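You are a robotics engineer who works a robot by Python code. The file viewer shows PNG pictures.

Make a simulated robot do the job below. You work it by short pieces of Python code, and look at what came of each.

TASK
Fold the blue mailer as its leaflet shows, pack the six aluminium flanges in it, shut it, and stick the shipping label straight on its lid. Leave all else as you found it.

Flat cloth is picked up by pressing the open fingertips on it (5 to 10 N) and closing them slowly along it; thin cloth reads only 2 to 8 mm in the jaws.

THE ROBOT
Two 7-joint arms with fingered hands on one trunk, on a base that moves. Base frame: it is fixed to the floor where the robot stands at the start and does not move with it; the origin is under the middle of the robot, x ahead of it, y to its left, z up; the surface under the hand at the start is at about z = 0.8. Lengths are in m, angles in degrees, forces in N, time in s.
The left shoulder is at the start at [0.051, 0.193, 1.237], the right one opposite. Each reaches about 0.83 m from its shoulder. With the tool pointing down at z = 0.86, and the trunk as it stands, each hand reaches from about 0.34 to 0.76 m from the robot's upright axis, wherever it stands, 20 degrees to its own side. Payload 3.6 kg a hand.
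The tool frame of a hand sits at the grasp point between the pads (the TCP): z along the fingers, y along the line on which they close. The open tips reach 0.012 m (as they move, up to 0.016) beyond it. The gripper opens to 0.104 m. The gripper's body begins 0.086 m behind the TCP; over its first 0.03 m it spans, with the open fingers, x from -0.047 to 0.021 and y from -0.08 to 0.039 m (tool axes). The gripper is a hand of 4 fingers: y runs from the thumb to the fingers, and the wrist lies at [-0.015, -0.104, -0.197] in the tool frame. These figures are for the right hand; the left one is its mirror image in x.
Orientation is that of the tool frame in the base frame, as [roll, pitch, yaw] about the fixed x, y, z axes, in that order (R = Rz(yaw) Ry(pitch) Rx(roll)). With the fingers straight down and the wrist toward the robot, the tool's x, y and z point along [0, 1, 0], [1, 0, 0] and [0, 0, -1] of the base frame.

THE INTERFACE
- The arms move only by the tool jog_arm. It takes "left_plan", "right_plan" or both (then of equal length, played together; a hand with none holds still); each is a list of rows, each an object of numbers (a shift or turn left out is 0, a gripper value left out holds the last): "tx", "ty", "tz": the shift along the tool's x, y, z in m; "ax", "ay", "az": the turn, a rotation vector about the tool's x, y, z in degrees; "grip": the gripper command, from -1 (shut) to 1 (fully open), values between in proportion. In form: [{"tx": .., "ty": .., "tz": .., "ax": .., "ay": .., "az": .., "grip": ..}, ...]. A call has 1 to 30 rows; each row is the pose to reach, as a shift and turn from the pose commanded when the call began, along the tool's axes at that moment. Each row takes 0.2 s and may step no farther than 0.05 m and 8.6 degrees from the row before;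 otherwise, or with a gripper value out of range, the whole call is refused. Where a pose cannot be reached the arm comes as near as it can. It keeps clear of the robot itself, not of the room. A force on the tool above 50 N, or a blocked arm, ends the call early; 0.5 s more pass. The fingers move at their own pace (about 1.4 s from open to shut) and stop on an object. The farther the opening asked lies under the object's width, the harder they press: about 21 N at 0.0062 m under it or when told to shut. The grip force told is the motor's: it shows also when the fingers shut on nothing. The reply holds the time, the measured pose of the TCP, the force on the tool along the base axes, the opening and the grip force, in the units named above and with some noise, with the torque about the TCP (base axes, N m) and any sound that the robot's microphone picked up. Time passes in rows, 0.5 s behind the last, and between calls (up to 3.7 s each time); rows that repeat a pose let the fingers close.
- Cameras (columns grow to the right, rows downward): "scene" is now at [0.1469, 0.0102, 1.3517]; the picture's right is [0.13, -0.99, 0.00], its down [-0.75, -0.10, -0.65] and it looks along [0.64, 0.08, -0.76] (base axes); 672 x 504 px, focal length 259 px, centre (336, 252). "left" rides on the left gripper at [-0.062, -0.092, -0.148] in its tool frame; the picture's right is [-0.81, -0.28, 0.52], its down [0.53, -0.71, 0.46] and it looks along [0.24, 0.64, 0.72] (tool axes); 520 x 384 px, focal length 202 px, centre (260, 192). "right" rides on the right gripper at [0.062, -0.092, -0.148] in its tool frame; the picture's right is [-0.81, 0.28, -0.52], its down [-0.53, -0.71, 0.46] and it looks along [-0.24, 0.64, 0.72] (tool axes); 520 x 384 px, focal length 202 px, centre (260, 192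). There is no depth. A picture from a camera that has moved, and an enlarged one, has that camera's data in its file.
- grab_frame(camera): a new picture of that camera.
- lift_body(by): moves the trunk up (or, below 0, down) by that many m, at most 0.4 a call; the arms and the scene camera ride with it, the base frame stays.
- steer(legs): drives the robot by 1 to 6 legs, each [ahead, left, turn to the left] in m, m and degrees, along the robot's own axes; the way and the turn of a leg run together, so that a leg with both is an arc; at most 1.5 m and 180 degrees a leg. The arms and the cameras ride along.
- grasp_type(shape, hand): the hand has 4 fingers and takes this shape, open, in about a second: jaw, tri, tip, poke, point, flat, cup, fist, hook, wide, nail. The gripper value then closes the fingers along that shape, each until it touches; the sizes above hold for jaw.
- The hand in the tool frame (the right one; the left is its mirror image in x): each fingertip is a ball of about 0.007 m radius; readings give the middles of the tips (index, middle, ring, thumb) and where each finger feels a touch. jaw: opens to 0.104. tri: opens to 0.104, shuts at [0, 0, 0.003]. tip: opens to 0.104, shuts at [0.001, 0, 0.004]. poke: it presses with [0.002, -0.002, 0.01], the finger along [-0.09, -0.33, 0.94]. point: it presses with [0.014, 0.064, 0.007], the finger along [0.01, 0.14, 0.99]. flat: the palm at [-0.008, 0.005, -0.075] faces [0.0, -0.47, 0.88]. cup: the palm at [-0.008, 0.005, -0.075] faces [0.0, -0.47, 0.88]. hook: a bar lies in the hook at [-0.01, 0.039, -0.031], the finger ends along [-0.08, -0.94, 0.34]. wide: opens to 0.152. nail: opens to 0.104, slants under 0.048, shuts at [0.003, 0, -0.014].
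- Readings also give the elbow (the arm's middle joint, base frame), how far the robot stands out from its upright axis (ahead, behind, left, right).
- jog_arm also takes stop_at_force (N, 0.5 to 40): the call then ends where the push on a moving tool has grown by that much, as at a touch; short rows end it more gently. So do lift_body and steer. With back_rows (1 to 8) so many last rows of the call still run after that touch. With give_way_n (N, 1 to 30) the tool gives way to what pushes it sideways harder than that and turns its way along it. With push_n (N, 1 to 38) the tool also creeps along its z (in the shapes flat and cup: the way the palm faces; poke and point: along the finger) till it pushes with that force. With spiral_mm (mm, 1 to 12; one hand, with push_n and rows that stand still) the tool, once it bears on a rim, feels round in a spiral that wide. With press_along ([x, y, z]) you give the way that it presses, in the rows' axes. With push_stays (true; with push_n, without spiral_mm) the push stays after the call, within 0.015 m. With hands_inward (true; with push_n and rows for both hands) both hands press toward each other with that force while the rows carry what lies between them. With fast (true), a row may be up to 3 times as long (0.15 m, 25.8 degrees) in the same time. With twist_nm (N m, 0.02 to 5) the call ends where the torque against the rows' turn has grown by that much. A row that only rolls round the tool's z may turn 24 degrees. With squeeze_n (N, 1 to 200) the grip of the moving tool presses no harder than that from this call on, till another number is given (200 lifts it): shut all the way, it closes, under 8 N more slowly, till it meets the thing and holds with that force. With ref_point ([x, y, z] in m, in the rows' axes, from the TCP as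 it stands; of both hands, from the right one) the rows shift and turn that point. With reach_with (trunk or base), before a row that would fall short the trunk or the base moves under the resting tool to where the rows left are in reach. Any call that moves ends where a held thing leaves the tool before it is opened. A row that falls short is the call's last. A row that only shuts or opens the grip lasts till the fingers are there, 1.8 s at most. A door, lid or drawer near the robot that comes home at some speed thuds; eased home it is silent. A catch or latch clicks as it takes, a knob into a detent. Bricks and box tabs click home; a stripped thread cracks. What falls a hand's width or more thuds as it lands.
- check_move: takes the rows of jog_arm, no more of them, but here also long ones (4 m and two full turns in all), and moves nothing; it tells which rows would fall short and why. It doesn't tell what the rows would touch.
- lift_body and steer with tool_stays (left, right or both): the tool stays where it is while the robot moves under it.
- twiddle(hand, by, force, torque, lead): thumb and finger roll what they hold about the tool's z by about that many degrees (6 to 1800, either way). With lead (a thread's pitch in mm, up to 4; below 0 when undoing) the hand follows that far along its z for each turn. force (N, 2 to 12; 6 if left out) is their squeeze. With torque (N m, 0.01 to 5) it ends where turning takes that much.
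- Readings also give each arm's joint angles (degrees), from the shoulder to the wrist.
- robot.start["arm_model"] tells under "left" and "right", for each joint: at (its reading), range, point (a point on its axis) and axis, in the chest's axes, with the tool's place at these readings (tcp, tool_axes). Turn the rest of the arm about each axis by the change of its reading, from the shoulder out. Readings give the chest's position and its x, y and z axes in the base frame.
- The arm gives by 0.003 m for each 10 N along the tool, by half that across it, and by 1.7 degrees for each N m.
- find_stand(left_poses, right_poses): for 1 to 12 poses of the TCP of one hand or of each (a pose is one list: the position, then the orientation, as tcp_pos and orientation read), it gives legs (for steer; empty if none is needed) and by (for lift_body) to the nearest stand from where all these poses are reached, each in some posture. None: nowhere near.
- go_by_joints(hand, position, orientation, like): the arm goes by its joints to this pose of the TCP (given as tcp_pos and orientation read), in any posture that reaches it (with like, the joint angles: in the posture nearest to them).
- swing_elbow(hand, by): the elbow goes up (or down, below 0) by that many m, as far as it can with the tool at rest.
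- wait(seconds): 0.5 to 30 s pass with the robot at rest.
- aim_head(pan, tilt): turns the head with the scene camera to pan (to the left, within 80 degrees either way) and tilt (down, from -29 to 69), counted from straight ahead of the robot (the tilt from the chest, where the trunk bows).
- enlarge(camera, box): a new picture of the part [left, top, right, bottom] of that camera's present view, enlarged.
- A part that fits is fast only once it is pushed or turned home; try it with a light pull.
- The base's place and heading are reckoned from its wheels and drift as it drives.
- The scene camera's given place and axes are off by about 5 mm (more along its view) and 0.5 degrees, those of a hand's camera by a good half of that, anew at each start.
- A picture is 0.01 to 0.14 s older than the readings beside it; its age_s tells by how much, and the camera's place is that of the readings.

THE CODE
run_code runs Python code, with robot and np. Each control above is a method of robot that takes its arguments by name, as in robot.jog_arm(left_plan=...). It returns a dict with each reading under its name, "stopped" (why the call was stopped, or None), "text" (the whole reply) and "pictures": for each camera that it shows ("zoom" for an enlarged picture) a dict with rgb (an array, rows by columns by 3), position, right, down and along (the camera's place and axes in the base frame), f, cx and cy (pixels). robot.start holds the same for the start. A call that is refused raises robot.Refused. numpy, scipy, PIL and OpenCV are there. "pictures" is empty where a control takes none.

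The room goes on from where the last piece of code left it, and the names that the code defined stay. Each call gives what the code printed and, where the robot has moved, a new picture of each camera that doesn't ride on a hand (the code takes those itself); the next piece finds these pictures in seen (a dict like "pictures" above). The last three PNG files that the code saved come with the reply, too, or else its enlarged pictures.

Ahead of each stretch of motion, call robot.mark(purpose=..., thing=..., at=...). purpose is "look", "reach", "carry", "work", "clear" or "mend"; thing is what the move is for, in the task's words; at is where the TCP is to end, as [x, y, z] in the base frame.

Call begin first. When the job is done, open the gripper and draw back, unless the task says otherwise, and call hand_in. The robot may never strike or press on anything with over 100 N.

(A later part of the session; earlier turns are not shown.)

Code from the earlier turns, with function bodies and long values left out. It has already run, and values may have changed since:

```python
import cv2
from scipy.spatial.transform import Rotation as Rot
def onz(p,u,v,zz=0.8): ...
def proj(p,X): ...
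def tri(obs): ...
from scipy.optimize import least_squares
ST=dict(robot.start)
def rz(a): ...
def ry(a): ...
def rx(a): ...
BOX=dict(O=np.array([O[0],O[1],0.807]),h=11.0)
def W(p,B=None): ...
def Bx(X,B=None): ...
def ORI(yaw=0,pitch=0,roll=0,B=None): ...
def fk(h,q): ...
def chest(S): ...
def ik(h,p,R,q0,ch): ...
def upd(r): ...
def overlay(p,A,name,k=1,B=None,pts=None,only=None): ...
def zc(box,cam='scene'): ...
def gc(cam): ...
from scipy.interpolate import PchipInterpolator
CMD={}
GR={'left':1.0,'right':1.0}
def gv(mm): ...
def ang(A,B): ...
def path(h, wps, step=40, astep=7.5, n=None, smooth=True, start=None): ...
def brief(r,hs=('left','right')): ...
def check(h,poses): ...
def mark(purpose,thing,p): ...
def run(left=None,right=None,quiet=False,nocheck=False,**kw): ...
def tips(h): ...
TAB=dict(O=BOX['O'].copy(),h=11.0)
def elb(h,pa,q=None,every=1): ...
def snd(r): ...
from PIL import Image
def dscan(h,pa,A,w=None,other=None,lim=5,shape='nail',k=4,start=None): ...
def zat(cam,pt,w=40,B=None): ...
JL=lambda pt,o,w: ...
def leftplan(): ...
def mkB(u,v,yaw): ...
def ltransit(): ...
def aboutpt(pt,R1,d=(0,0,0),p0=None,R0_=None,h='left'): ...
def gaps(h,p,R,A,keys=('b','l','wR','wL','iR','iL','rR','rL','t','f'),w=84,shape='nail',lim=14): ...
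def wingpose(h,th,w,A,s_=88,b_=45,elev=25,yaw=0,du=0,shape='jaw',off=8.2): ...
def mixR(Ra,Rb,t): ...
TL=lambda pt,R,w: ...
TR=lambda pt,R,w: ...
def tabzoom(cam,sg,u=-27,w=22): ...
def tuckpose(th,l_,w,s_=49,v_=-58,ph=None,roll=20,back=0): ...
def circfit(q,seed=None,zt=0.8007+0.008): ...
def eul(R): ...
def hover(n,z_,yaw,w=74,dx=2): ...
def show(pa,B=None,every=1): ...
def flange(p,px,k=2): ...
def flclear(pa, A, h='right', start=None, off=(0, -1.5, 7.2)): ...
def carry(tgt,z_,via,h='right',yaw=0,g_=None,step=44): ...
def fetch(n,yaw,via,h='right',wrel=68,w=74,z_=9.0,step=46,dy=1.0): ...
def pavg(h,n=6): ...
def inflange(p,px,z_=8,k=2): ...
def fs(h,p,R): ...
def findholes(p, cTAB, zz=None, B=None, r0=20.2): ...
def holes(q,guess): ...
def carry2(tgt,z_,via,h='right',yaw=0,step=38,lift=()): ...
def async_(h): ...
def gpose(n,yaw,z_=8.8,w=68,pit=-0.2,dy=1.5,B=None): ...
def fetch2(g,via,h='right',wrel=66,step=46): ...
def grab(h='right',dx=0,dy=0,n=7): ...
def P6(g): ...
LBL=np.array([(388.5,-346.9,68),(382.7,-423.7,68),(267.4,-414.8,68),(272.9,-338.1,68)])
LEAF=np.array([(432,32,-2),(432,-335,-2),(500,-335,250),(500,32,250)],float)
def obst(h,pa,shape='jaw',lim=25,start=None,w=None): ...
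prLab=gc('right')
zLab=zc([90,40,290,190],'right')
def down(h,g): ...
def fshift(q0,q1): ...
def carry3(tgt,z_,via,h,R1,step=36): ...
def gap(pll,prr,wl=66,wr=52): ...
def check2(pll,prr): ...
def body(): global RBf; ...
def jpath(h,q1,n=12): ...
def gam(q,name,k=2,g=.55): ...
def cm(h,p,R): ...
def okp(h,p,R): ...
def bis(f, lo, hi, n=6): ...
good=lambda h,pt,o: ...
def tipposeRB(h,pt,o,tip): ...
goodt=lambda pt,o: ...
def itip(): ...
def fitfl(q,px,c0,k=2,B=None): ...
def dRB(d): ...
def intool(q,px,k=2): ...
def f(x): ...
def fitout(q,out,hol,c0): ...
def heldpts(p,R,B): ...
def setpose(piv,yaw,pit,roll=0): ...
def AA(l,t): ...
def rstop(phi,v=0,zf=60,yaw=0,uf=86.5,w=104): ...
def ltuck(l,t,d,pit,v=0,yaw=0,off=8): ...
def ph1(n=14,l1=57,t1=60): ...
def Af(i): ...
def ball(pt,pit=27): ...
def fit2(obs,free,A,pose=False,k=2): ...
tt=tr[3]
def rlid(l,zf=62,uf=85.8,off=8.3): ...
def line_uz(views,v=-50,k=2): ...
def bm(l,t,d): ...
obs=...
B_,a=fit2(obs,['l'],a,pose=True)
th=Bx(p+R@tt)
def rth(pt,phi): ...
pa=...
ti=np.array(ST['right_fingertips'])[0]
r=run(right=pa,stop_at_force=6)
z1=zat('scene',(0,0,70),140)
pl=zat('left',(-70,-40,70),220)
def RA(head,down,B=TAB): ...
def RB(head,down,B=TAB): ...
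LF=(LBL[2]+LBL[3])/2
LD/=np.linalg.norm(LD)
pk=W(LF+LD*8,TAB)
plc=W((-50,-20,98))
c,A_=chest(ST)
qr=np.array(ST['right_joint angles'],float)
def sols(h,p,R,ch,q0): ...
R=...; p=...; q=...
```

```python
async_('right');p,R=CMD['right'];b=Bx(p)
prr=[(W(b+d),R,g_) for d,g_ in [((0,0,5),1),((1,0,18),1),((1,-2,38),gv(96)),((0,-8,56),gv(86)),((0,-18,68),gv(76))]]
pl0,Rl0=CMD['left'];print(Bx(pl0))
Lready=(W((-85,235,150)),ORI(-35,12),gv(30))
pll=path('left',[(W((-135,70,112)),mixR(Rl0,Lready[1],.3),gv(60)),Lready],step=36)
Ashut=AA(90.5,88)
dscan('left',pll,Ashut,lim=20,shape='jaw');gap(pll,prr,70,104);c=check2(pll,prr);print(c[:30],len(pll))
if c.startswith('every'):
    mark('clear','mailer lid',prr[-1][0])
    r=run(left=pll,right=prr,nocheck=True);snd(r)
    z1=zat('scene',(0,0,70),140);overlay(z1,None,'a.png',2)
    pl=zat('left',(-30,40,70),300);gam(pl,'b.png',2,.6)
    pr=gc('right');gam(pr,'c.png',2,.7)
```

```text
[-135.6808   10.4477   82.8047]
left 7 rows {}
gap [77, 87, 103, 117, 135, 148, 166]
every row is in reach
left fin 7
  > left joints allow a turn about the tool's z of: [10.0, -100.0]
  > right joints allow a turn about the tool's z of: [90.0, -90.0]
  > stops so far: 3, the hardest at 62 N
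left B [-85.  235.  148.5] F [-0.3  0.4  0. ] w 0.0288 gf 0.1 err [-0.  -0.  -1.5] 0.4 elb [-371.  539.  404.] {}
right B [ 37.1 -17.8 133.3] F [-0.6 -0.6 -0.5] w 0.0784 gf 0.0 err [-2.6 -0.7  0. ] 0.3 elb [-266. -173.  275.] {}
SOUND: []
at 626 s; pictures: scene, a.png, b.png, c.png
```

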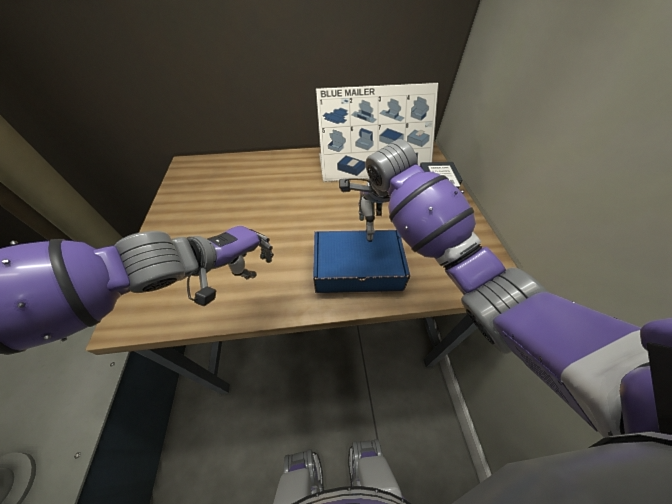

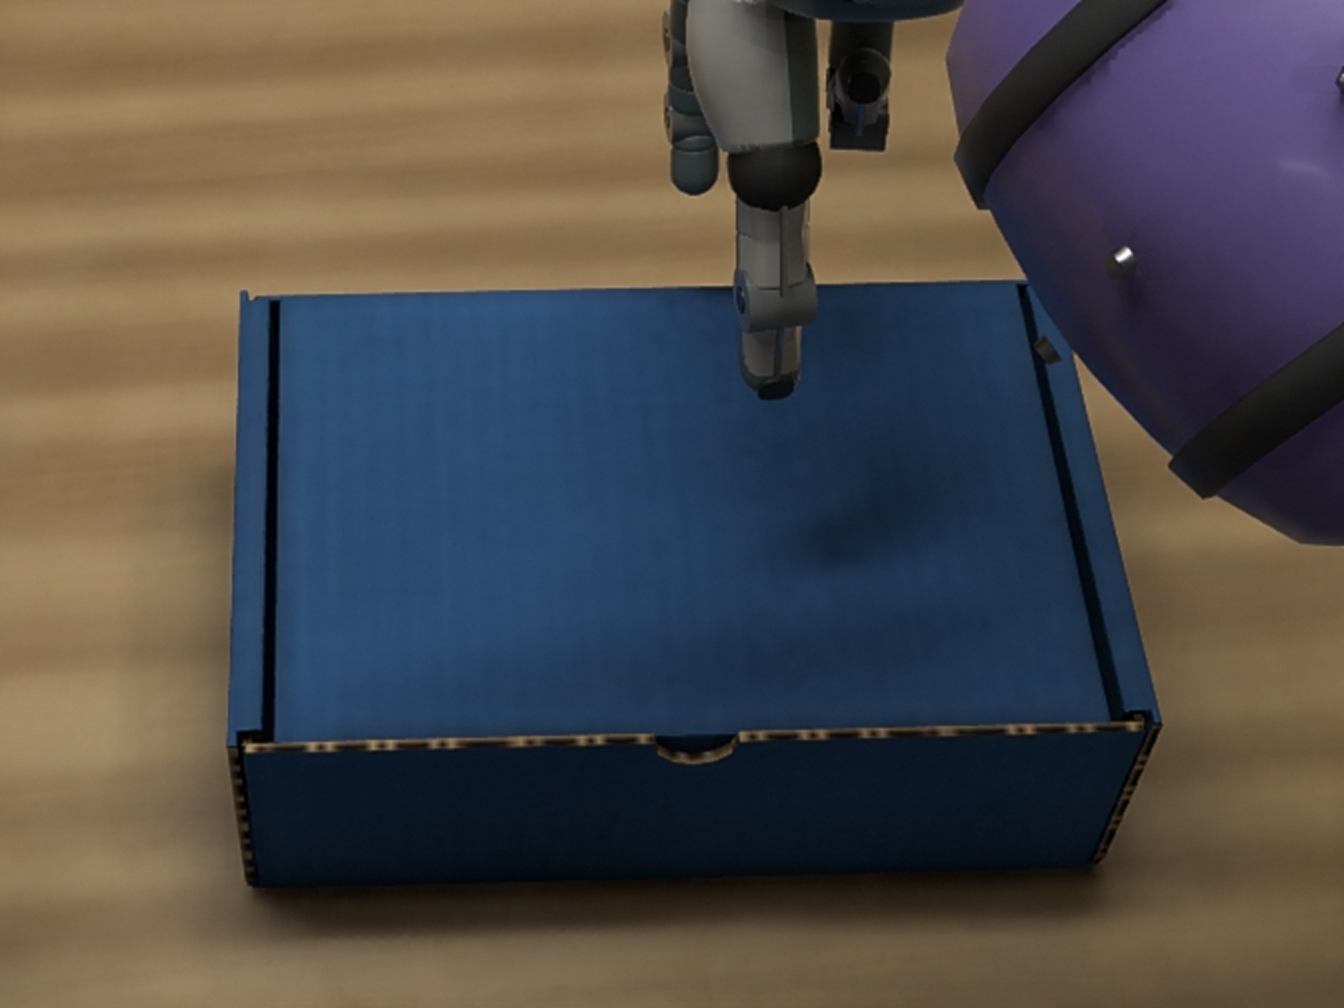

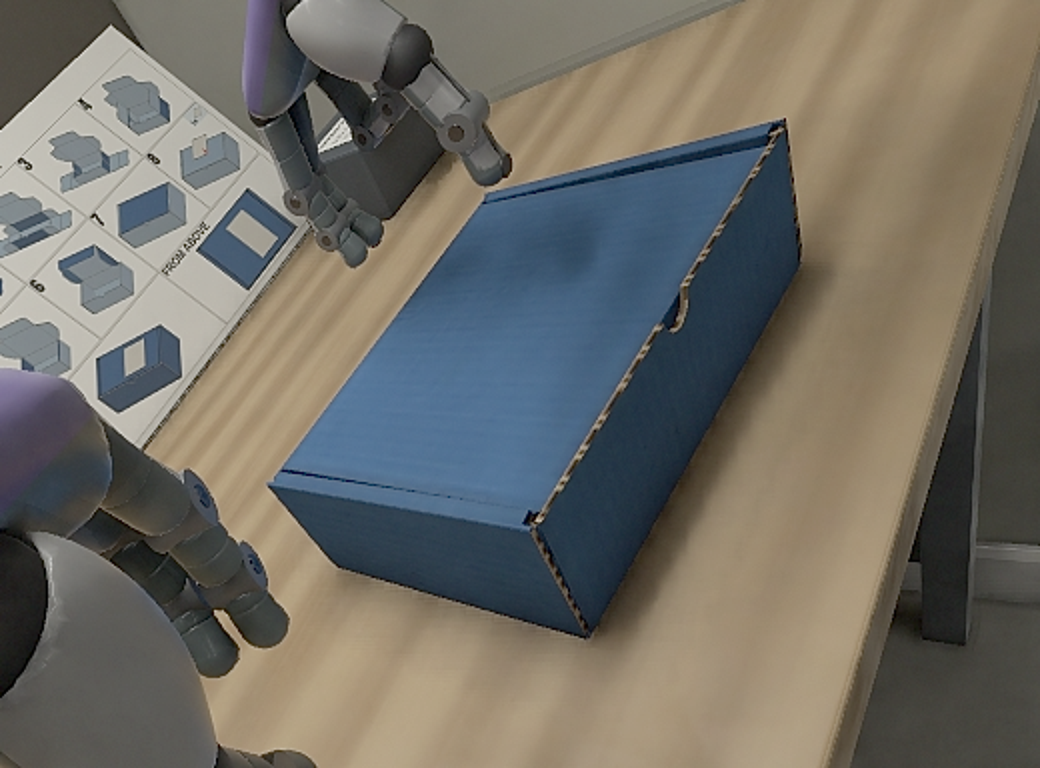

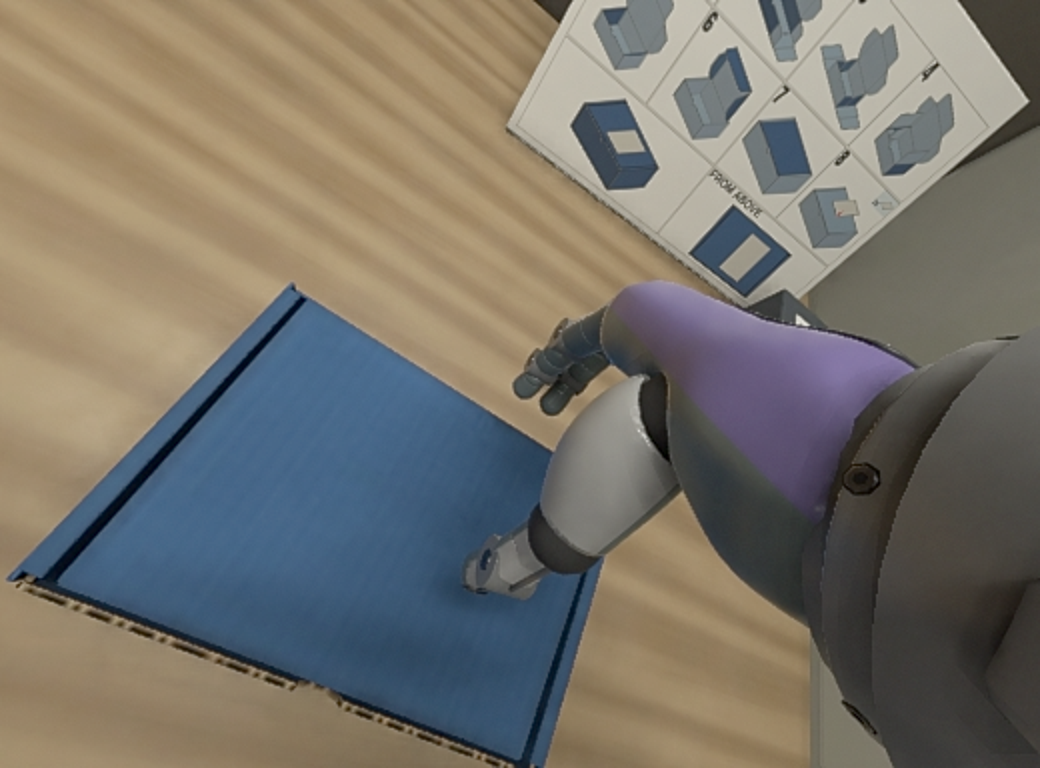

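```python
def rect(q,name,u0=437,box=(30,-335,-2,260),k=3):
    v0,v1,z0,z1_=box
    vv,zz=np.meshgrid(np.arange(v0,v1,-1/k),np.arange(z1_,z0,-1/k))
    P=np.stack([432+(zz+2)*68/252,vv,zz],-1).reshape(-1,3)
    X=TAB['O']+P/1000@rz(TAB['h']).T
    uv=proj(q,X).reshape(*vv.shape,2).astype(np.float32)-.5
    Image.fromarray(cv2.remap(q['rgb'],uv[...,0],uv[...,1],cv2.INTER_CUBIC)).save(name)
q=zc([335,70,465,166],'right');rect(q,'a.png',box=(-140,-345,-2,175),k=5)
q=zc([385,75,460,130],'right');gam(q,'b.png',2,.9)
```

```text
at 626 s; pictures: a.png, b.png
```

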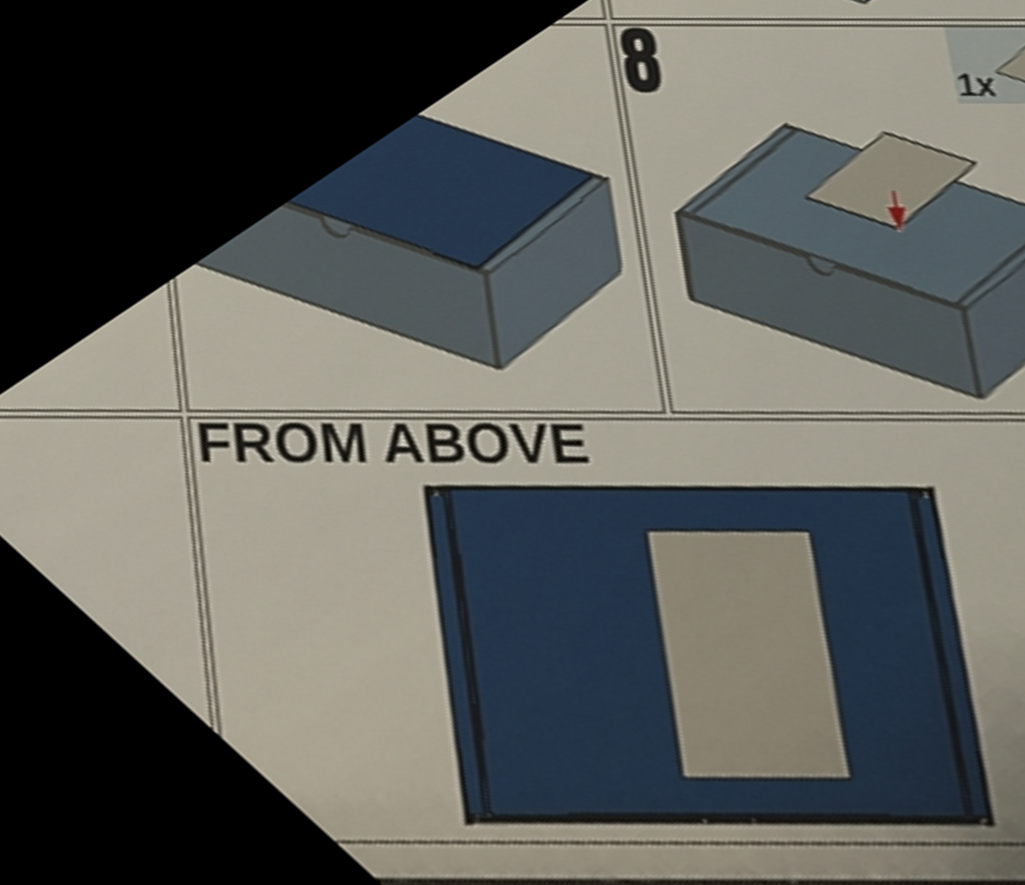

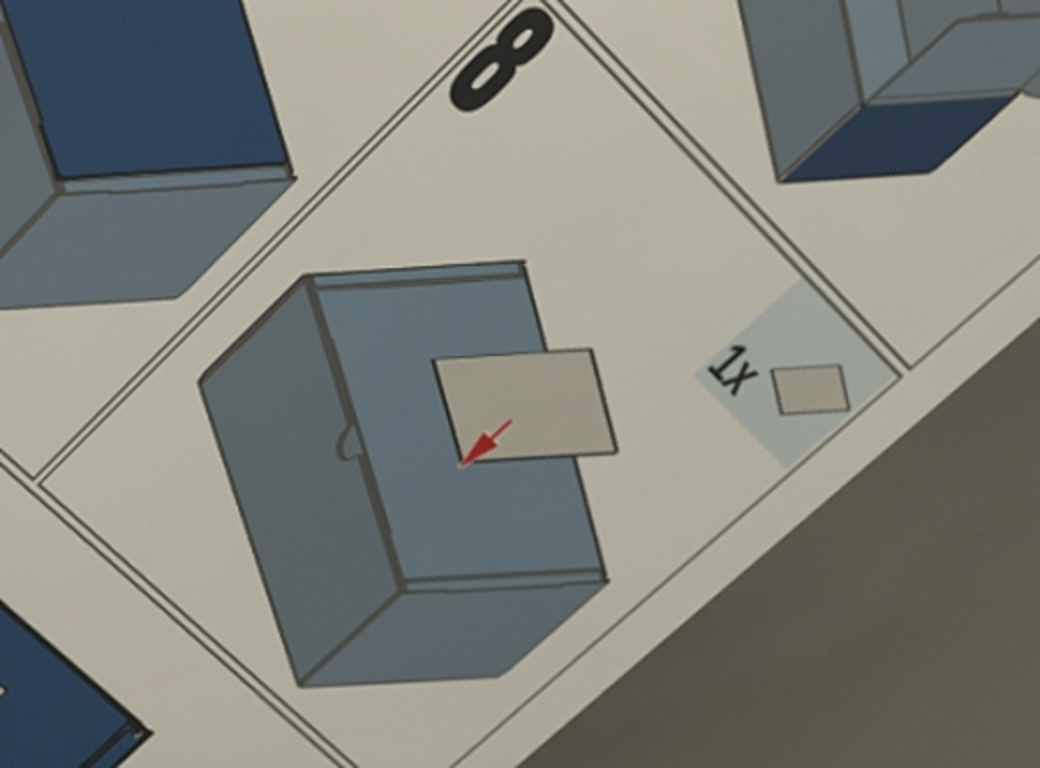

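```python
D=np.array([90,-125,0.])
Rk=RA(0.5,8)
ppre=W(LF-LD*45+[0,0,7]-D,TAB)
qr=np.array(ST['right_joint angles'],float)
q1,e,P=ik('right',ppre,Rk,np.array([42,30,-30,54,30,-33,-160.]),chest(ST));print(qr,q1.round(),e,Bx(P[3],TAB).round())
jp,el=jpath('right',q1,22)
p0,R0_=CMD['right']
a0=fk('right',qr);c,A_=chest(ST);dp=p0-(c+A_@a0[0]);dR=Rot.from_matrix(R0_@(A_@a0[1]).T).as_rotvec()
n=len(jp);prr=[]
for i,(p,R,g_) in enumerate(jp):
    s=(i+1)/n
    prr.append((p+dp*(1-s)+np.array([0,0,.012*np.sin(np.pi*s)]),Rot.from_rotvec(dR*(1-s)).as_matrix()@R,gv(76-48*min(1,s*2))))
prr[-1]=(ppre,Rk,gv(28))
show(prr,TAB,3)
print([round(ang(a_[1],b_[1]),1) for a_,b_ in zip(prr,prr[1:])])
dscan('right',prr,Ashut,lim=30,shape='jaw');obst('right',prr);print(check('right',prr))
```

```text
[ 44.2  17.6 -28.4  86.1  18.6 -89.4  31. ] [  30.   36.  -28.   74.   27.  -38. -160.] 0.00130293388525959 [-325. -277.  271.]
0 [ 66. -67. 127.] z [-0.21 -0.07 -0.97] y [ 0.98  0.04 -0.22] w 72
3 [  72. -101.  112.] z [-0.11 -0.3  -0.95] y [ 0.9   0.38 -0.22] w 59
6 [  82. -137.   99.] z [ 0.09 -0.49 -0.87] y [ 0.71  0.64 -0.29] w 45
9 [  95. -169.   90.] z [ 0.34 -0.59 -0.74] y [ 0.45  0.79 -0.42] w 32
12 [ 110. -198.   84.] z [ 0.59 -0.57 -0.57] y [ 0.19  0.78 -0.6 ] w 28
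15 [ 124. -220.   81.] z [ 0.8  -0.45 -0.39] y [-0.03  0.62 -0.78] w 28
18 [ 133. -236.   78.] z [ 0.94 -0.25 -0.24] y [-0.14  0.35 -0.93] w 28
21 [ 135. -248.   75.] z [ 0.99  0.01 -0.14] y [-0.14 -0.   -0.99] w 28
[np.float64(8.4), np.float64(8.4), np.float64(8.4), np.float64(8.4), np.float64(8.4), np.float64(8.4), np.float64(8.4), np.float64(8.4), np.float64(8.4), np.float64(8.4), np.float64(8.4), np.float64(8.5), np.float64(8.5), np.float64(8.5), np.float64(8.5), np.float64(8.5), np.float64(8.5), np.float64(8.5), np.float64(8.6), np.float64(8.6), np.float64(8.6)]
right 22 rows {'ipad/b': (-2, 7.25), 'ipad/l': (-2, 7.25), 'midpad/b': (14, 6.25), 'midpad/l': (14, 6.25), 'imid/b': (-8, 12.25), 'idist/b': (-1, 10.0), 'imid/l': (-6, 12.0), 'idist/l': (-1, 10.0), 'tpad/l': (25, 5.5), 'tpad/rR': (20, 6.5), 'tpad/iR': (21, 5.75), 'mid/b': (-4, 14.0), 'mid/l': (0, 13.25), 'tpad/wR': (26, 5.25), 'tpad/sR': (20, 6.5), 'tpad/eBR': (28, 6.5), 'midpad/wR': (15, 8.25), 'ipad/wR': (-1, 8.75), 'tdist/rR': (28, 7.0), 'midpad/rR': (17, 8.25), 'tdist/iR': (29, 6.25), 'midpad/iR': (17, 8.25), 'iprox/b': (-6, 12.25), 'iprox/l': (-7, 12.0), 'ipad/rR': (3, 8.75), 'ipad/iR': (3, 8.75), 'midpad/eBR': (17, 8.75), 'ipad/eBR': (1, 9.25), 'tdist/sR': (28, 7.0), 'midpad/sR': (16, 8.75), 'ipad/sR': (1, 9.5), 'idist/wR': (0, 9.75), 'imid/wR': (-5, 11.75), 'mid/wR': (1, 13.25), 'idist/rR': (0, 10.0), 'imid/rR': (-6, 12.0), 'idist/iR': (0, 10.0), 'imid/iR': (-8, 12.5), 'imid/eBR': (-7, 12.75), 'idist/eBR': (1, 10.5), 'mid/rR': (-5, 14.25), 'mid/iR': (-3, 14.0), 'idist/sR': (-2, 10.75), 'imid/sR': (-8, 12.75), 'mid/eBR': (-2, 14.25), 'mid/sR': (-7, 14.25), 'iprox/wR': (-6, 12.0), 'iprox/rR': (-9, 12.75), 'iprox/iR': (-9, 12.5), 'iprox/eBR': (-8, 12.75), 'iprox/sR': (-9, 13.0), 'ring/b': (-2, 15.5), 'ring/l':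 (3, 15.0), 'ring/wR': (3, 15.25), 'ring/sR': (-5, 15.75), 'ring/rR': (-4, 16.0), 'ring/iR': (-1, 15.5), 'palm/l': (19, 13.75), 'ring/eBR': (0, 15.75), 'palm/rR': (11, 17.0), 'palm/iR': (14, 13.75), 'palm/wR': (19, 14.0), 'palm/sR': (11, 17.0), 'palm/eBR': (21, 16.5), 'palm/b': (27, 16.0)}
right obst {}
every row is in reach
at 626 s; pictures: scene
```

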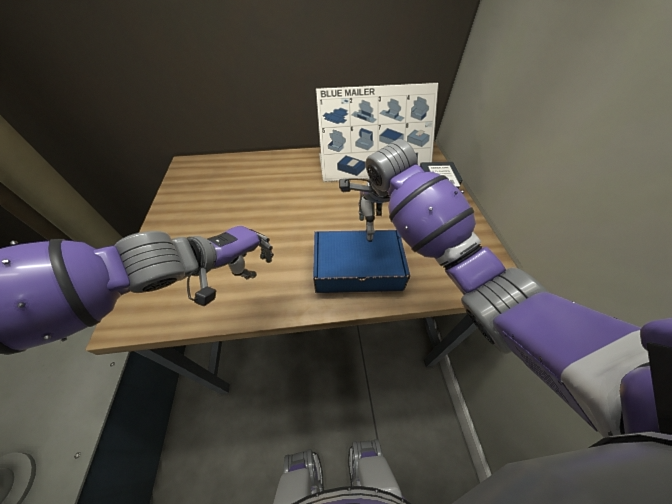

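```python
jp,el=jpath('right',q1,24);n=len(jp)
ss=[0,.25,.5,.75,1];PP=PchipInterpolator(ss,np.array([Bx(p0,TAB),(72,-130,141),(92,-205,135),(118,-243,110),Bx(ppre,TAB)]))
prr=[]
for i,(p,R,g_) in enumerate(jp):
    s=(i+1)/n
    prr.append((W(PP(s),TAB),Rot.from_rotvec(dR*(1-s)).as_matrix()@R,gv(76-48*min(1,s*2))))
prr[-1]=(ppre,Rk,gv(28))
res=dscan('right',prr,Ashut,lim=30,shape='jaw');obst('right',prr);c=check('right',prr);print(c)
q=elb('right',prr,every=3)
```

```text
right 24 rows {'ring/sR': (22, 18.0), 'ring/rR': (23, 17.75), 'ring/b': (26, 18.0), 'ring/iR': (28, 17.75), 'ring/eBR': (27, 18.5)}
right obst {}
every row is in reach
[-248. -189.  276.] [  7. -75. 351.] 0.0 [ 45.  18. -28.  86.  20. -89.  23.]
[-254. -206.  277.] [  4. -99. 354.] 0.0 [ 44.  21. -26.  87.  22. -86.  -2.]
[-266. -223.  276.] [  -4. -125.  350.] 0.0 [ 41.  25. -24.  89.  23. -83. -26.]
[-280. -241.  275.] [ -11. -155.  339.] 0.0 [ 39.  28. -22.  89.  25. -77. -52.]
[-295. -254.  273.] [ -19. -179.  321.] 0.0 [ 36.  31. -21.  89.  27. -71. -76.]
[-308. -262.  270.] [ -27. -200.  294.] 0.0 [  33.   32.  -20.   86.   27.  -63. -101.]
[-319. -265.  265.] [ -35. -213.  262.] 0.0 [  30.   33.  -21.   83.   27.  -55. -125.]
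[-327. -265.  261.] [ -42. -226.  229.] 0.0 [  29.   33.  -21.   78.   27.  -46. -149.]
at 626 s; pictures: scene
```

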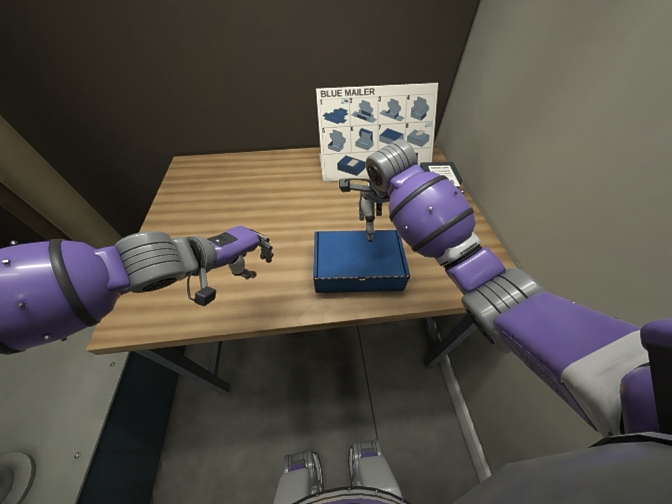

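```python
mark('reach','shipping label',ppre)
r=run(right=prr,nocheck=True);snd(r);body();print(ST['right_joint angles'],Bx(ST['right_elbow'],TAB).round(),Bx(ST['left_elbow'],TAB).round())
pr=gc('right');overlay(pr,None,'c.png',2,pts=[W(x,TAB) for x in LBL])
```

```text
> right joints allow a turn about the tool's z of: [20.0, -120.0]
  > stops so far: 3, the hardest at 62 N
right B [ 123.3 -202.4   73.1] F [0.2 0.5 1.1] w 0.0278 gf 0.2 err [-2.1 -0.3 -1.9] 0.5 elb [-287. -316.  344.] {}
SOUND: []
base TAB [-458.   90.] chest [ -11.   -4. 1310.] bow 8.7 out [0.604, 0.26, 0.51, 0.481] travel [-0.529, 0.007] L [423. 110. 952.] R [ 586. -346.  876.] elbows [ 168.  441. 1207.] [ 167. -418. 1147.]
[51.1, 49.5, -72.5, 74.1, 22.5, -27.6, -121.6] [-285. -326.  344.] [-295.  534.  404.]
at 632 s; pictures: scene, c.png
```

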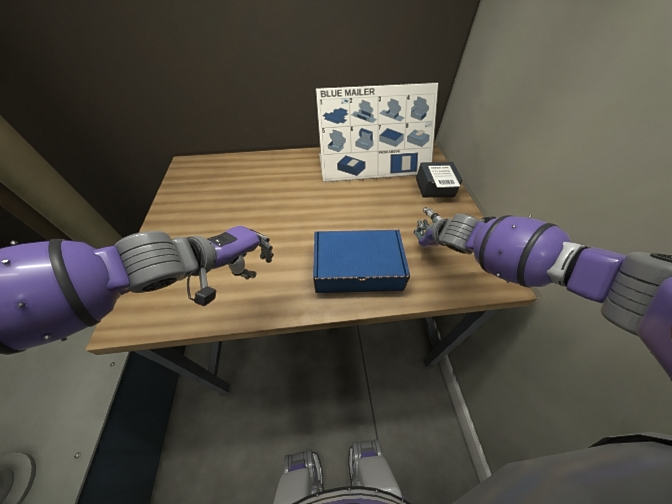

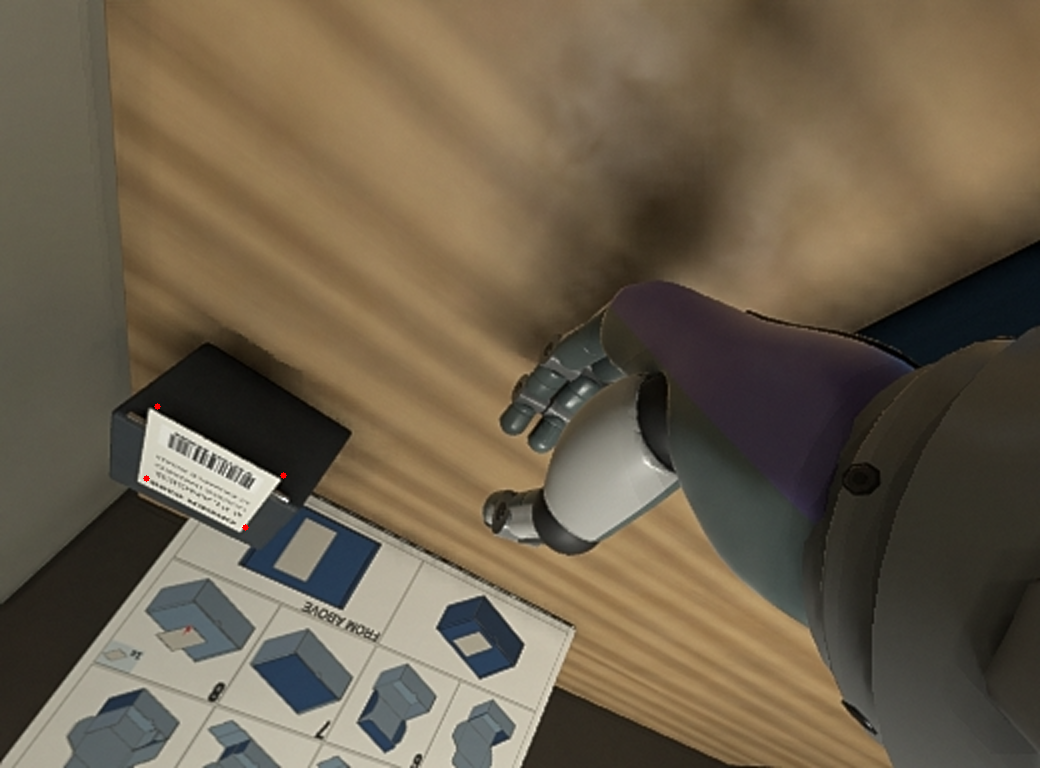

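```python
d=rz(11)@np.array([100,-50,0.])/1000;bh=ST['robot x, y, heading'][2];leg=d@rz(bh)
mark('reach','shipping label',np.array(ST['right_tcp_pos'])+d)
r=upd(robot.steer(legs=[[float(leg[0]),float(leg[1]),0.0]]));async_('left');async_('right');brief(r);snd(r);body()
print(Bx(CMD['right'][0],TAB),Bx(ST['right_elbow'],TAB).round())
pr=gc('right');overlay(pr,None,'c.png',2,pts=[W(x,TAB) for x in LBL])
zr=zat('right',(320,-380,68),130,TAB);overlay(zr,None,'b.png',2,pts=[W(x,TAB) for x in LBL])
zs=zat('scene',(320,-380,68),60,TAB);overlay(zs,None,'a.png',2,pts=[W(x,TAB) for x in LBL])
```

```text
> stops so far: 3, the hardest at 62 N
left B [ 18.2 193.2 149.6] F [-0.1 -0.7 -0.9] w 0.0286 gf 0.0 err [-0.6  0.8  0.2] 0.1 elb [-271.  499.  406.] {}
right B [ 227.5 -243.8   75. ] F [ 0.2 -0.1  0.2] w 0.0278 gf 0.0 err [0.3 0.8 0.6] 0.1 elb [-183. -356.  345.] {}
SOUND: []
base TAB [-358.   34.] chest [ -11.    1. 1311.] bow 8.7 out [0.604, 0.26, 0.51, 0.481] travel [-0.529, 0.007] L [422. 117. 953.] R [ 588. -338.  878.] elbows [ 164.  449. 1209.] [ 169. -410. 1148.]
[ 233.0066 -299.0564   74.3939] [-185. -375.  345.]
at 633 s; pictures: scene, c.png, b.png, a.png
```

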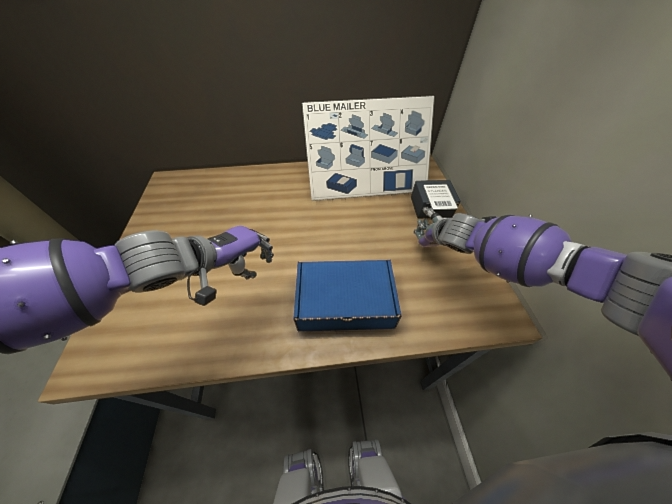

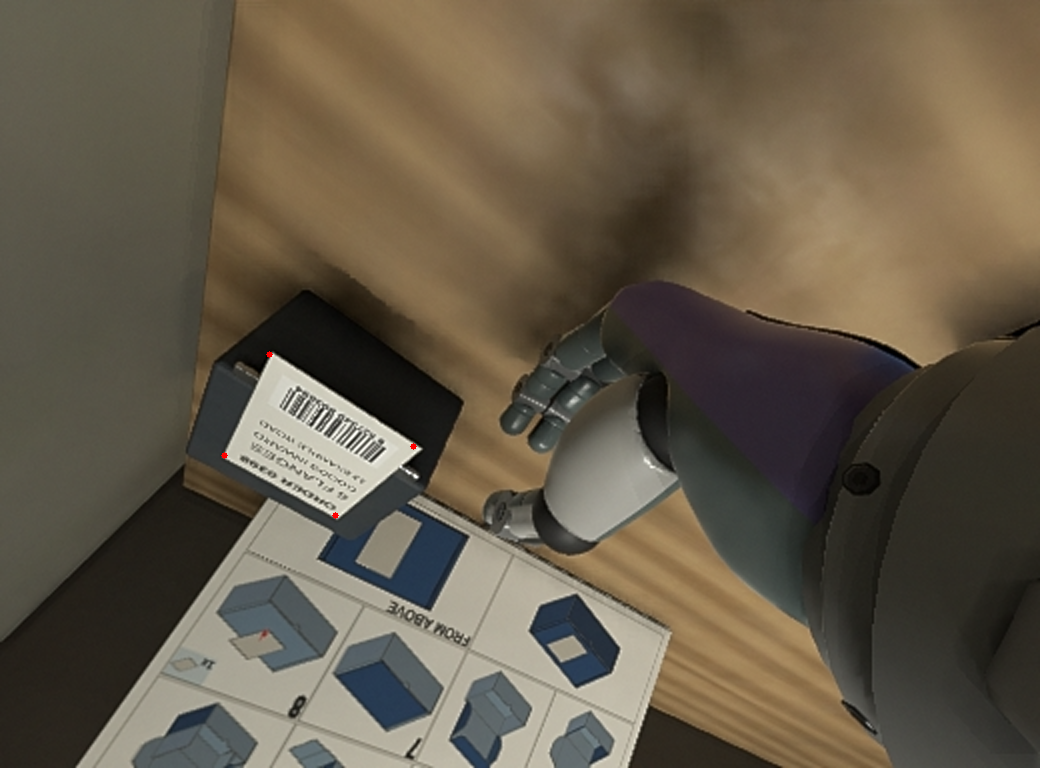

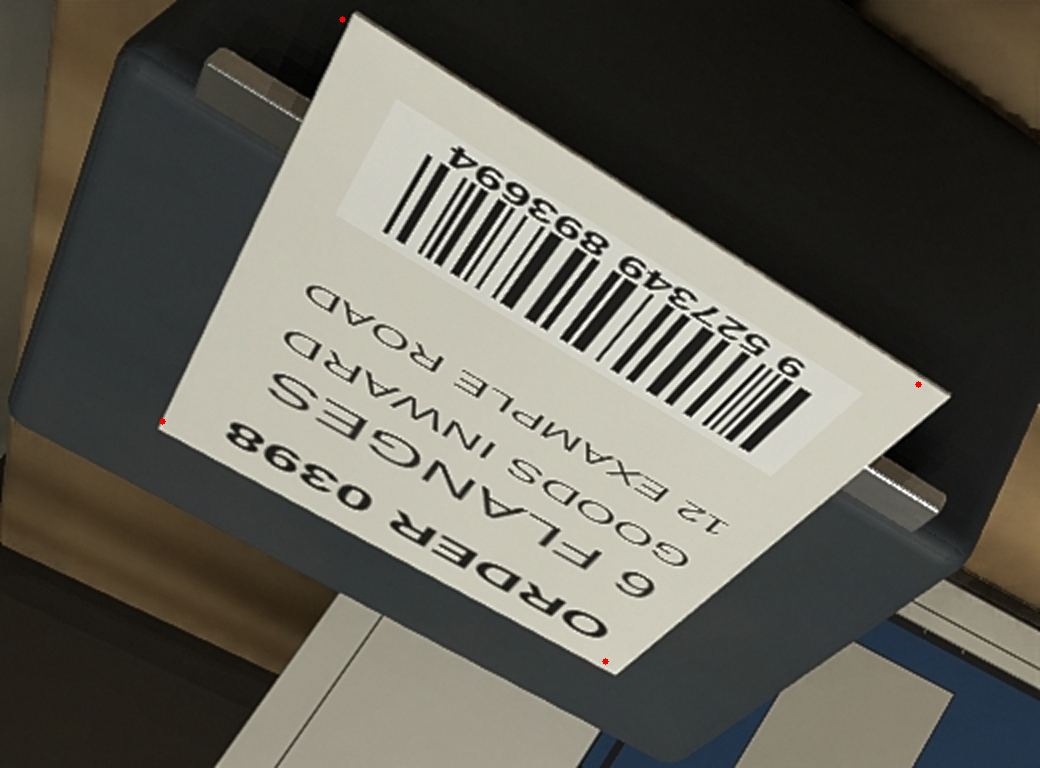

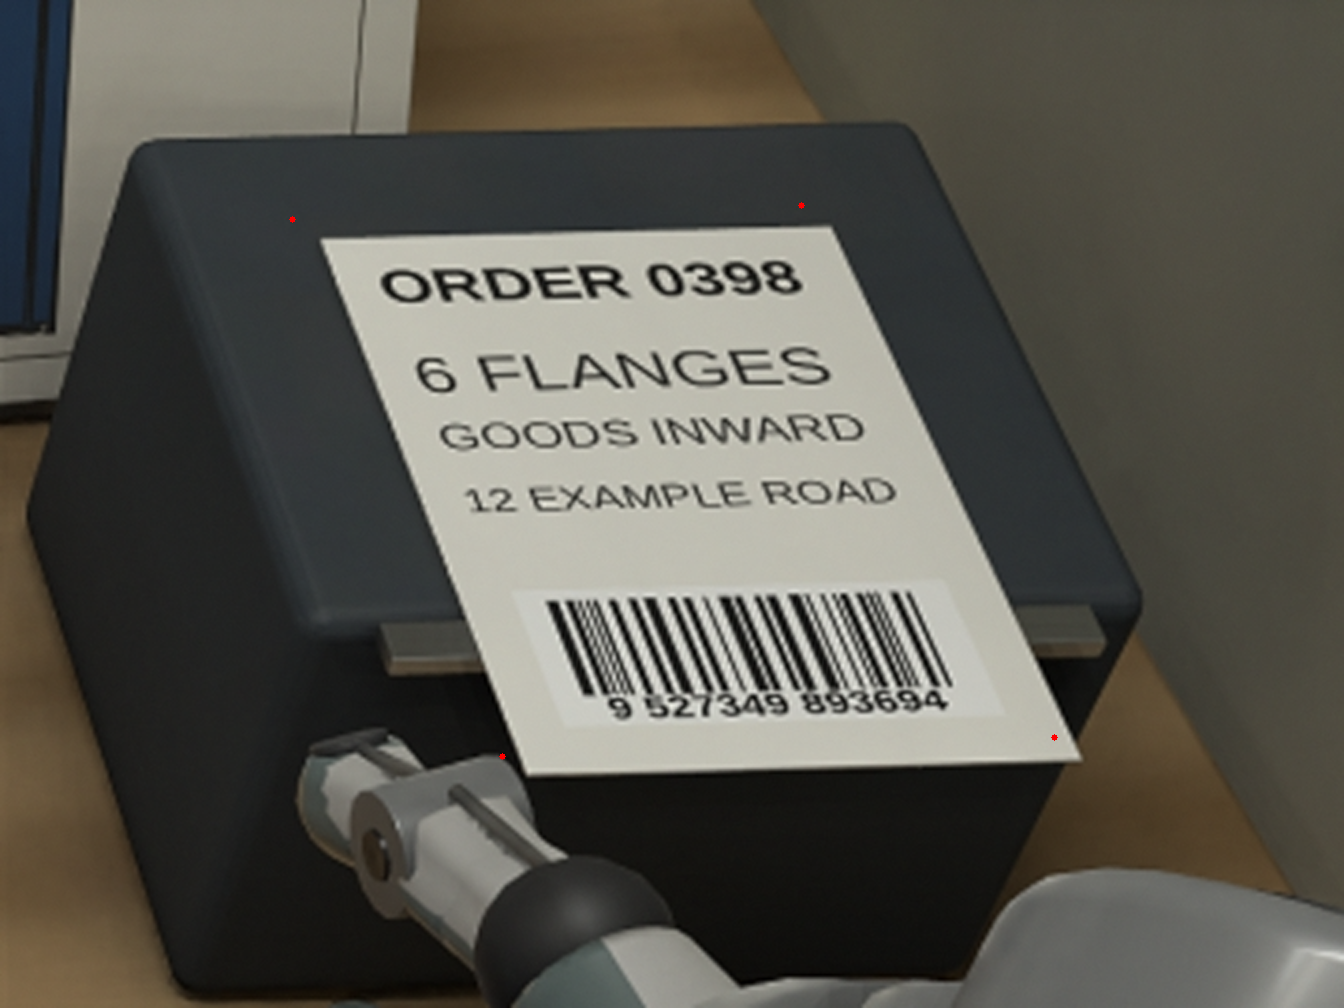

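```python
def lblpts(x,Wd,Ln,B=TAB):
    R=rz(x[3])@(ry(x[4])@rx(x[5]) if len(x)>4 else np.eye(3))
    return np.array([W(x[:3]+R@np.array(c),B) for c in [(Ln,Wd/2,0),(Ln,-Wd/2,0),(0,-Wd/2,0),(0,Wd/2,0)]])
def lfit(views,x0,size=None,B=TAB,free6=False):
    def f(y):
        n=6 if free6 else 4;x=y[:n];Wd,Ln=size or y[n:]
        P=lblpts(x,Wd,Ln,B);r=[]
        for p,px,w in views:
            for X,c in zip(P,px):
                if c is not None: r+=list(w*(proj(p,X)-np.array(c)/2)*1000*((X-p['position'])@p['along'])/p['f'])
        return np.array(r)
    s=least_squares(f,np.r_[x0,[] if size else [77,116]]);print(s.x.round(1),'res',s.fun.round(1));return s.x
vr=(zr,[(615,675),(159,429),(357,14),(951,395)],1);vs=(zs,[(320,239),(832,227),(1080,760),(527,774)],.5)
vo=(zLab,[(105,128),(542,200),(770,652),(341,725)],.5)
x0=np.array([270,-376,68,-4.3])
lfit([vr,vs],x0);lfit([vr,vo],x0);lfit([vr,vs,vo],x0)
for sz in [(76,114),(77,116),(80,120)]: print(sz);lfit([vr],x0,sz)
print(Bx(onz(zr,306/2*0+208/2,65/2,0.803+.067),TAB),Bx(onz(zr,940/2,508/2,0.803+.067),TAB))
```

```text
[ 258.8 -373.2   74.7   -4.8   75.5  114. ] res [-0.1  0.1  0.2 -0.1 -0.1 -0.2 -0.1  0.3  0.1 -0.  -0.2  0.  -0.1  0.2 -0.   0.2]
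[ 264.5 -373.5   70.6   -4.8   78.1  118. ] res [ 0.2 -0.   0.5 -0.2  0.  -0.2  0.   0.2  0.4 -0.5  0.3 -0.4  0.4 -0.   0.  -0.3]
[ 262.3 -373.5   72.3   -4.7   77.   115.9] res [ 0.1  0.   0.4 -0.1 -0.2 -0.1 -0.2  0.3 -1.3 -0.7 -1.1 -0.8 -0.7 -0.2 -1.2 -0.1  1.4  0.3  1.1  0.4  1.   0.4  0.9  0.1]
(76, 114)
[ 259.7 -373.2   74.1   -4.8] res [ 0.1  0.   0.1 -0.3 -0.2 -0.1 -0.1  0.4]
(77, 116)
[ 262.  -373.4   72.5   -4.8] res [ 0.   0.   0.2 -0.2 -0.1 -0.2 -0.1  0.3]
(80, 120)
[ 268.3 -373.8   68.2   -4.8] res [ 0.1  0.   0.2 -0.3 -0.2 -0.1 -0.1  0.4]
[ 290.5137 -428.178    67.    ] [ 297.0822 -324.2163   67.    ]
at 633 s; pictures: none, as the robot has not moved
```

```python
Rk=RA(0,7)
pre=W((232,-371,72),TAB)
pa=path('right',[(W((229,-335,73),TAB),Rk),(pre,Rk)],step=22)
print(check('right',pa+[(W((275,-374,70),TAB),Rk,0)]))
mark('reach','shipping label',pre)
r=run(right=pa);print(ST['right_joint angles'],Bx(ST['right_elbow'],TAB).round(),ST['stands out'],ST['right_fingertips'])
zr2=zat('right',(305,-378,72),150,TAB);overlay(zr2,None,'b.png',2,pts=list(lblpts(np.array([262,-373.4,72.5,-4.8]),77,116))+list(tips('right')))
```

```text
every row is in reach
  > right joints allow a turn about the tool's z of: [10.0, -100.0]
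  > stops so far: 3, the hardest at 62 N
right B [ 233.2 -316.2   71.9] F [ 0.9  0.  -0.3] w 0.0278 gf 0.2 err [ 0.8  0.1 -0.1] 0.3 elb [-184. -371.  365.] {}
[55.4, 53.4, -80.2, 65.1, 34.0, -15.2, -128.5] [-188. -389.  365.] [0.602, 0.26, 0.51, 0.516] [[0.0079, 0.0207, 0.0039], [-0.0089, 0.0208, 0.0043], [-0.0249, -0.0071, -0.0543], [-0.0005, -0.0214, 0.0033]]
at 635 s; pictures: scene, b.png
```

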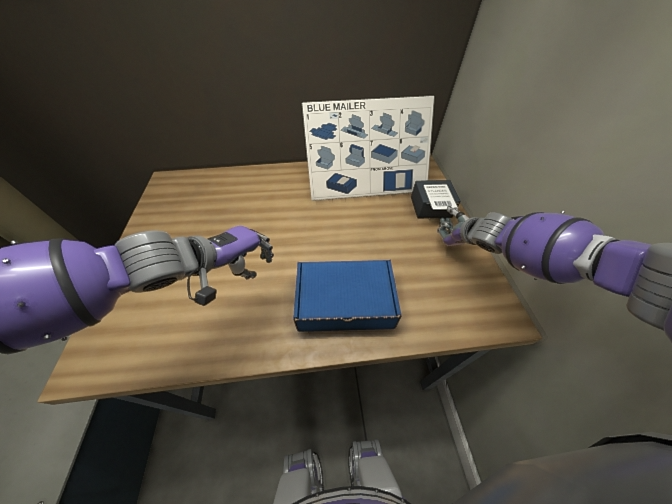

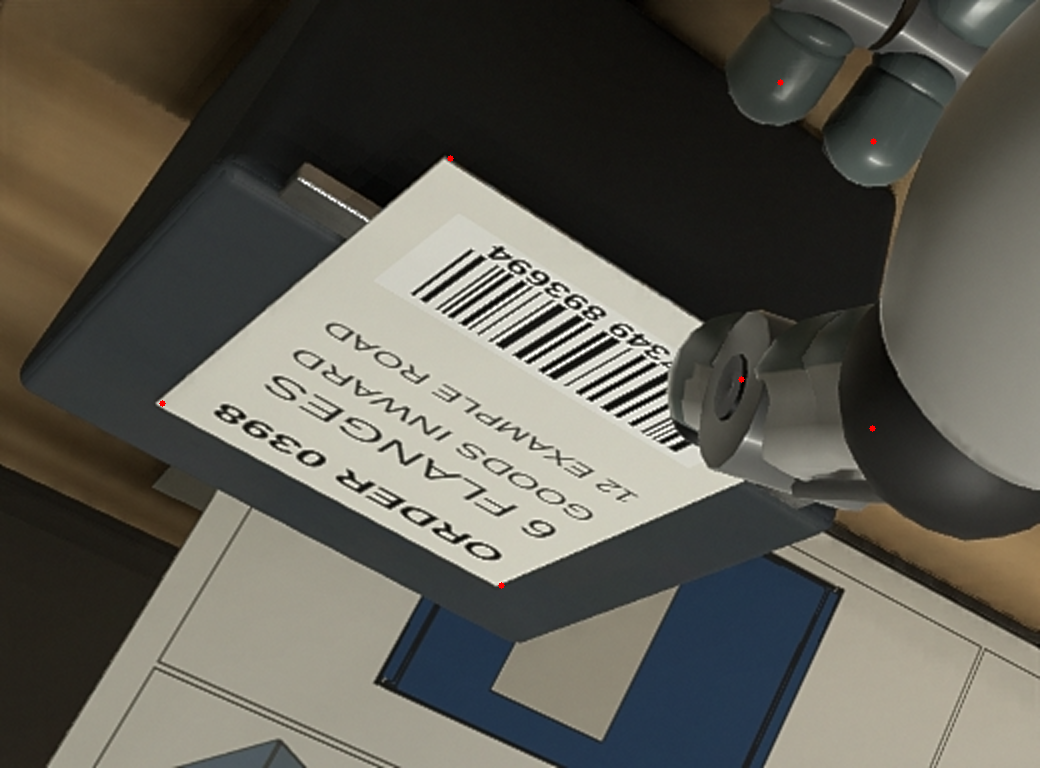

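```python
vr2=(zr2,[(497,586),(156,403),(445,158),None],1)
xa=lfit([vr,vr2],x0);xb=lfit([vr,vr2,vs,vo],x0);xc=lfit([vr,vr2],np.r_[x0,0,0],free6=True)
print(Bx(tri([(zr,208/2,65/2),(zr2,298/2,180/2)])[0],TAB))
```

```text
[ 263.6 -373.5   71.4   -4.8   77.8  117.8] res [-0.2  0.3  0.1  0.1 -0.2 -0.1 -0.1  0.4 -0.  -0.2  0.3 -0.1  0.1 -0.3]
[ 262.7 -373.7   72.1   -4.8   77.3  116.5] res [-0.2  0.  -0.  -0.2 -0.4 -0.2 -0.3  0.3  0.4 -0.2  0.7 -0.1  0.3 -0.1 -1.4 -1.  -1.1 -1.  -0.7 -0.2 -1.3 -0.2  1.3  0.   1.1  0.2  1.   0.3  0.8 -0. ]
[ 264.2 -373.4   70.9   -4.9   -0.3   -0.2   77.8  116.9] res [-0.1  0.2 -0.2  0.1 -0.   0.  -0.   0.2  0.1 -0.3  0.2  0.1  0.  -0.3]
[ 284.6978 -426.1827   70.8579]
at 635 s; pictures: none, as the robot has not moved
```

```python
LF=np.array([263.7,-373.5,71.2]);LD=np.array([np.cos(np.radians(-4.8)),np.sin(np.radians(-4.8)),0])
pg=W(LF+LD*7.5+[0,0,.4],TAB)
pa=[(W((250,-372.4,71.8),TAB),Rk,gv(27)),(W((264,-373.5,71.6),TAB),Rk,gv(24)),(pg,Rk,gv(20))]
mark('reach','shipping label',pg)
r=run(right=pa+[(pg,Rk,-1)],squeeze_n=10);snd(r);print(ST['right_fingertips'],Bx(ST['right_tcp_pos'],TAB))
zr3=zat('right',(305,-378,72),170,TAB);overlay(zr3,None,'b.png',2,pts=list(lblpts(xa[:4],77.8,117.6)))
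```

```text
> right joints allow a turn about the tool's z of: [0.0, 0.0]
  > stops so far: 3, the hardest at 62 N
right B [ 271.8 -315.3   71.2] F [0.5 0.4 1.2] w 0.0 gf 10.5 err [ 0.1  0.7 -0.4] 0.1 elb [-142. -334.  377.] {'touch': [[0.0073, -0.0014, 0.0032], [-0.0092, -0.0015, 0.003], None, [0.0002, -0.0009, 0.0041]]}
SOUND: []
[[0.0078, 0.0045, 0.0042], [-0.0092, 0.0054, 0.0038], [-0.0252, -0.0072, -0.0565], [0.0005, -0.009, 0.0034]] [ 271.3422 -373.4565   71.2   ]
at 637 s; pictures: scene, b.png
```

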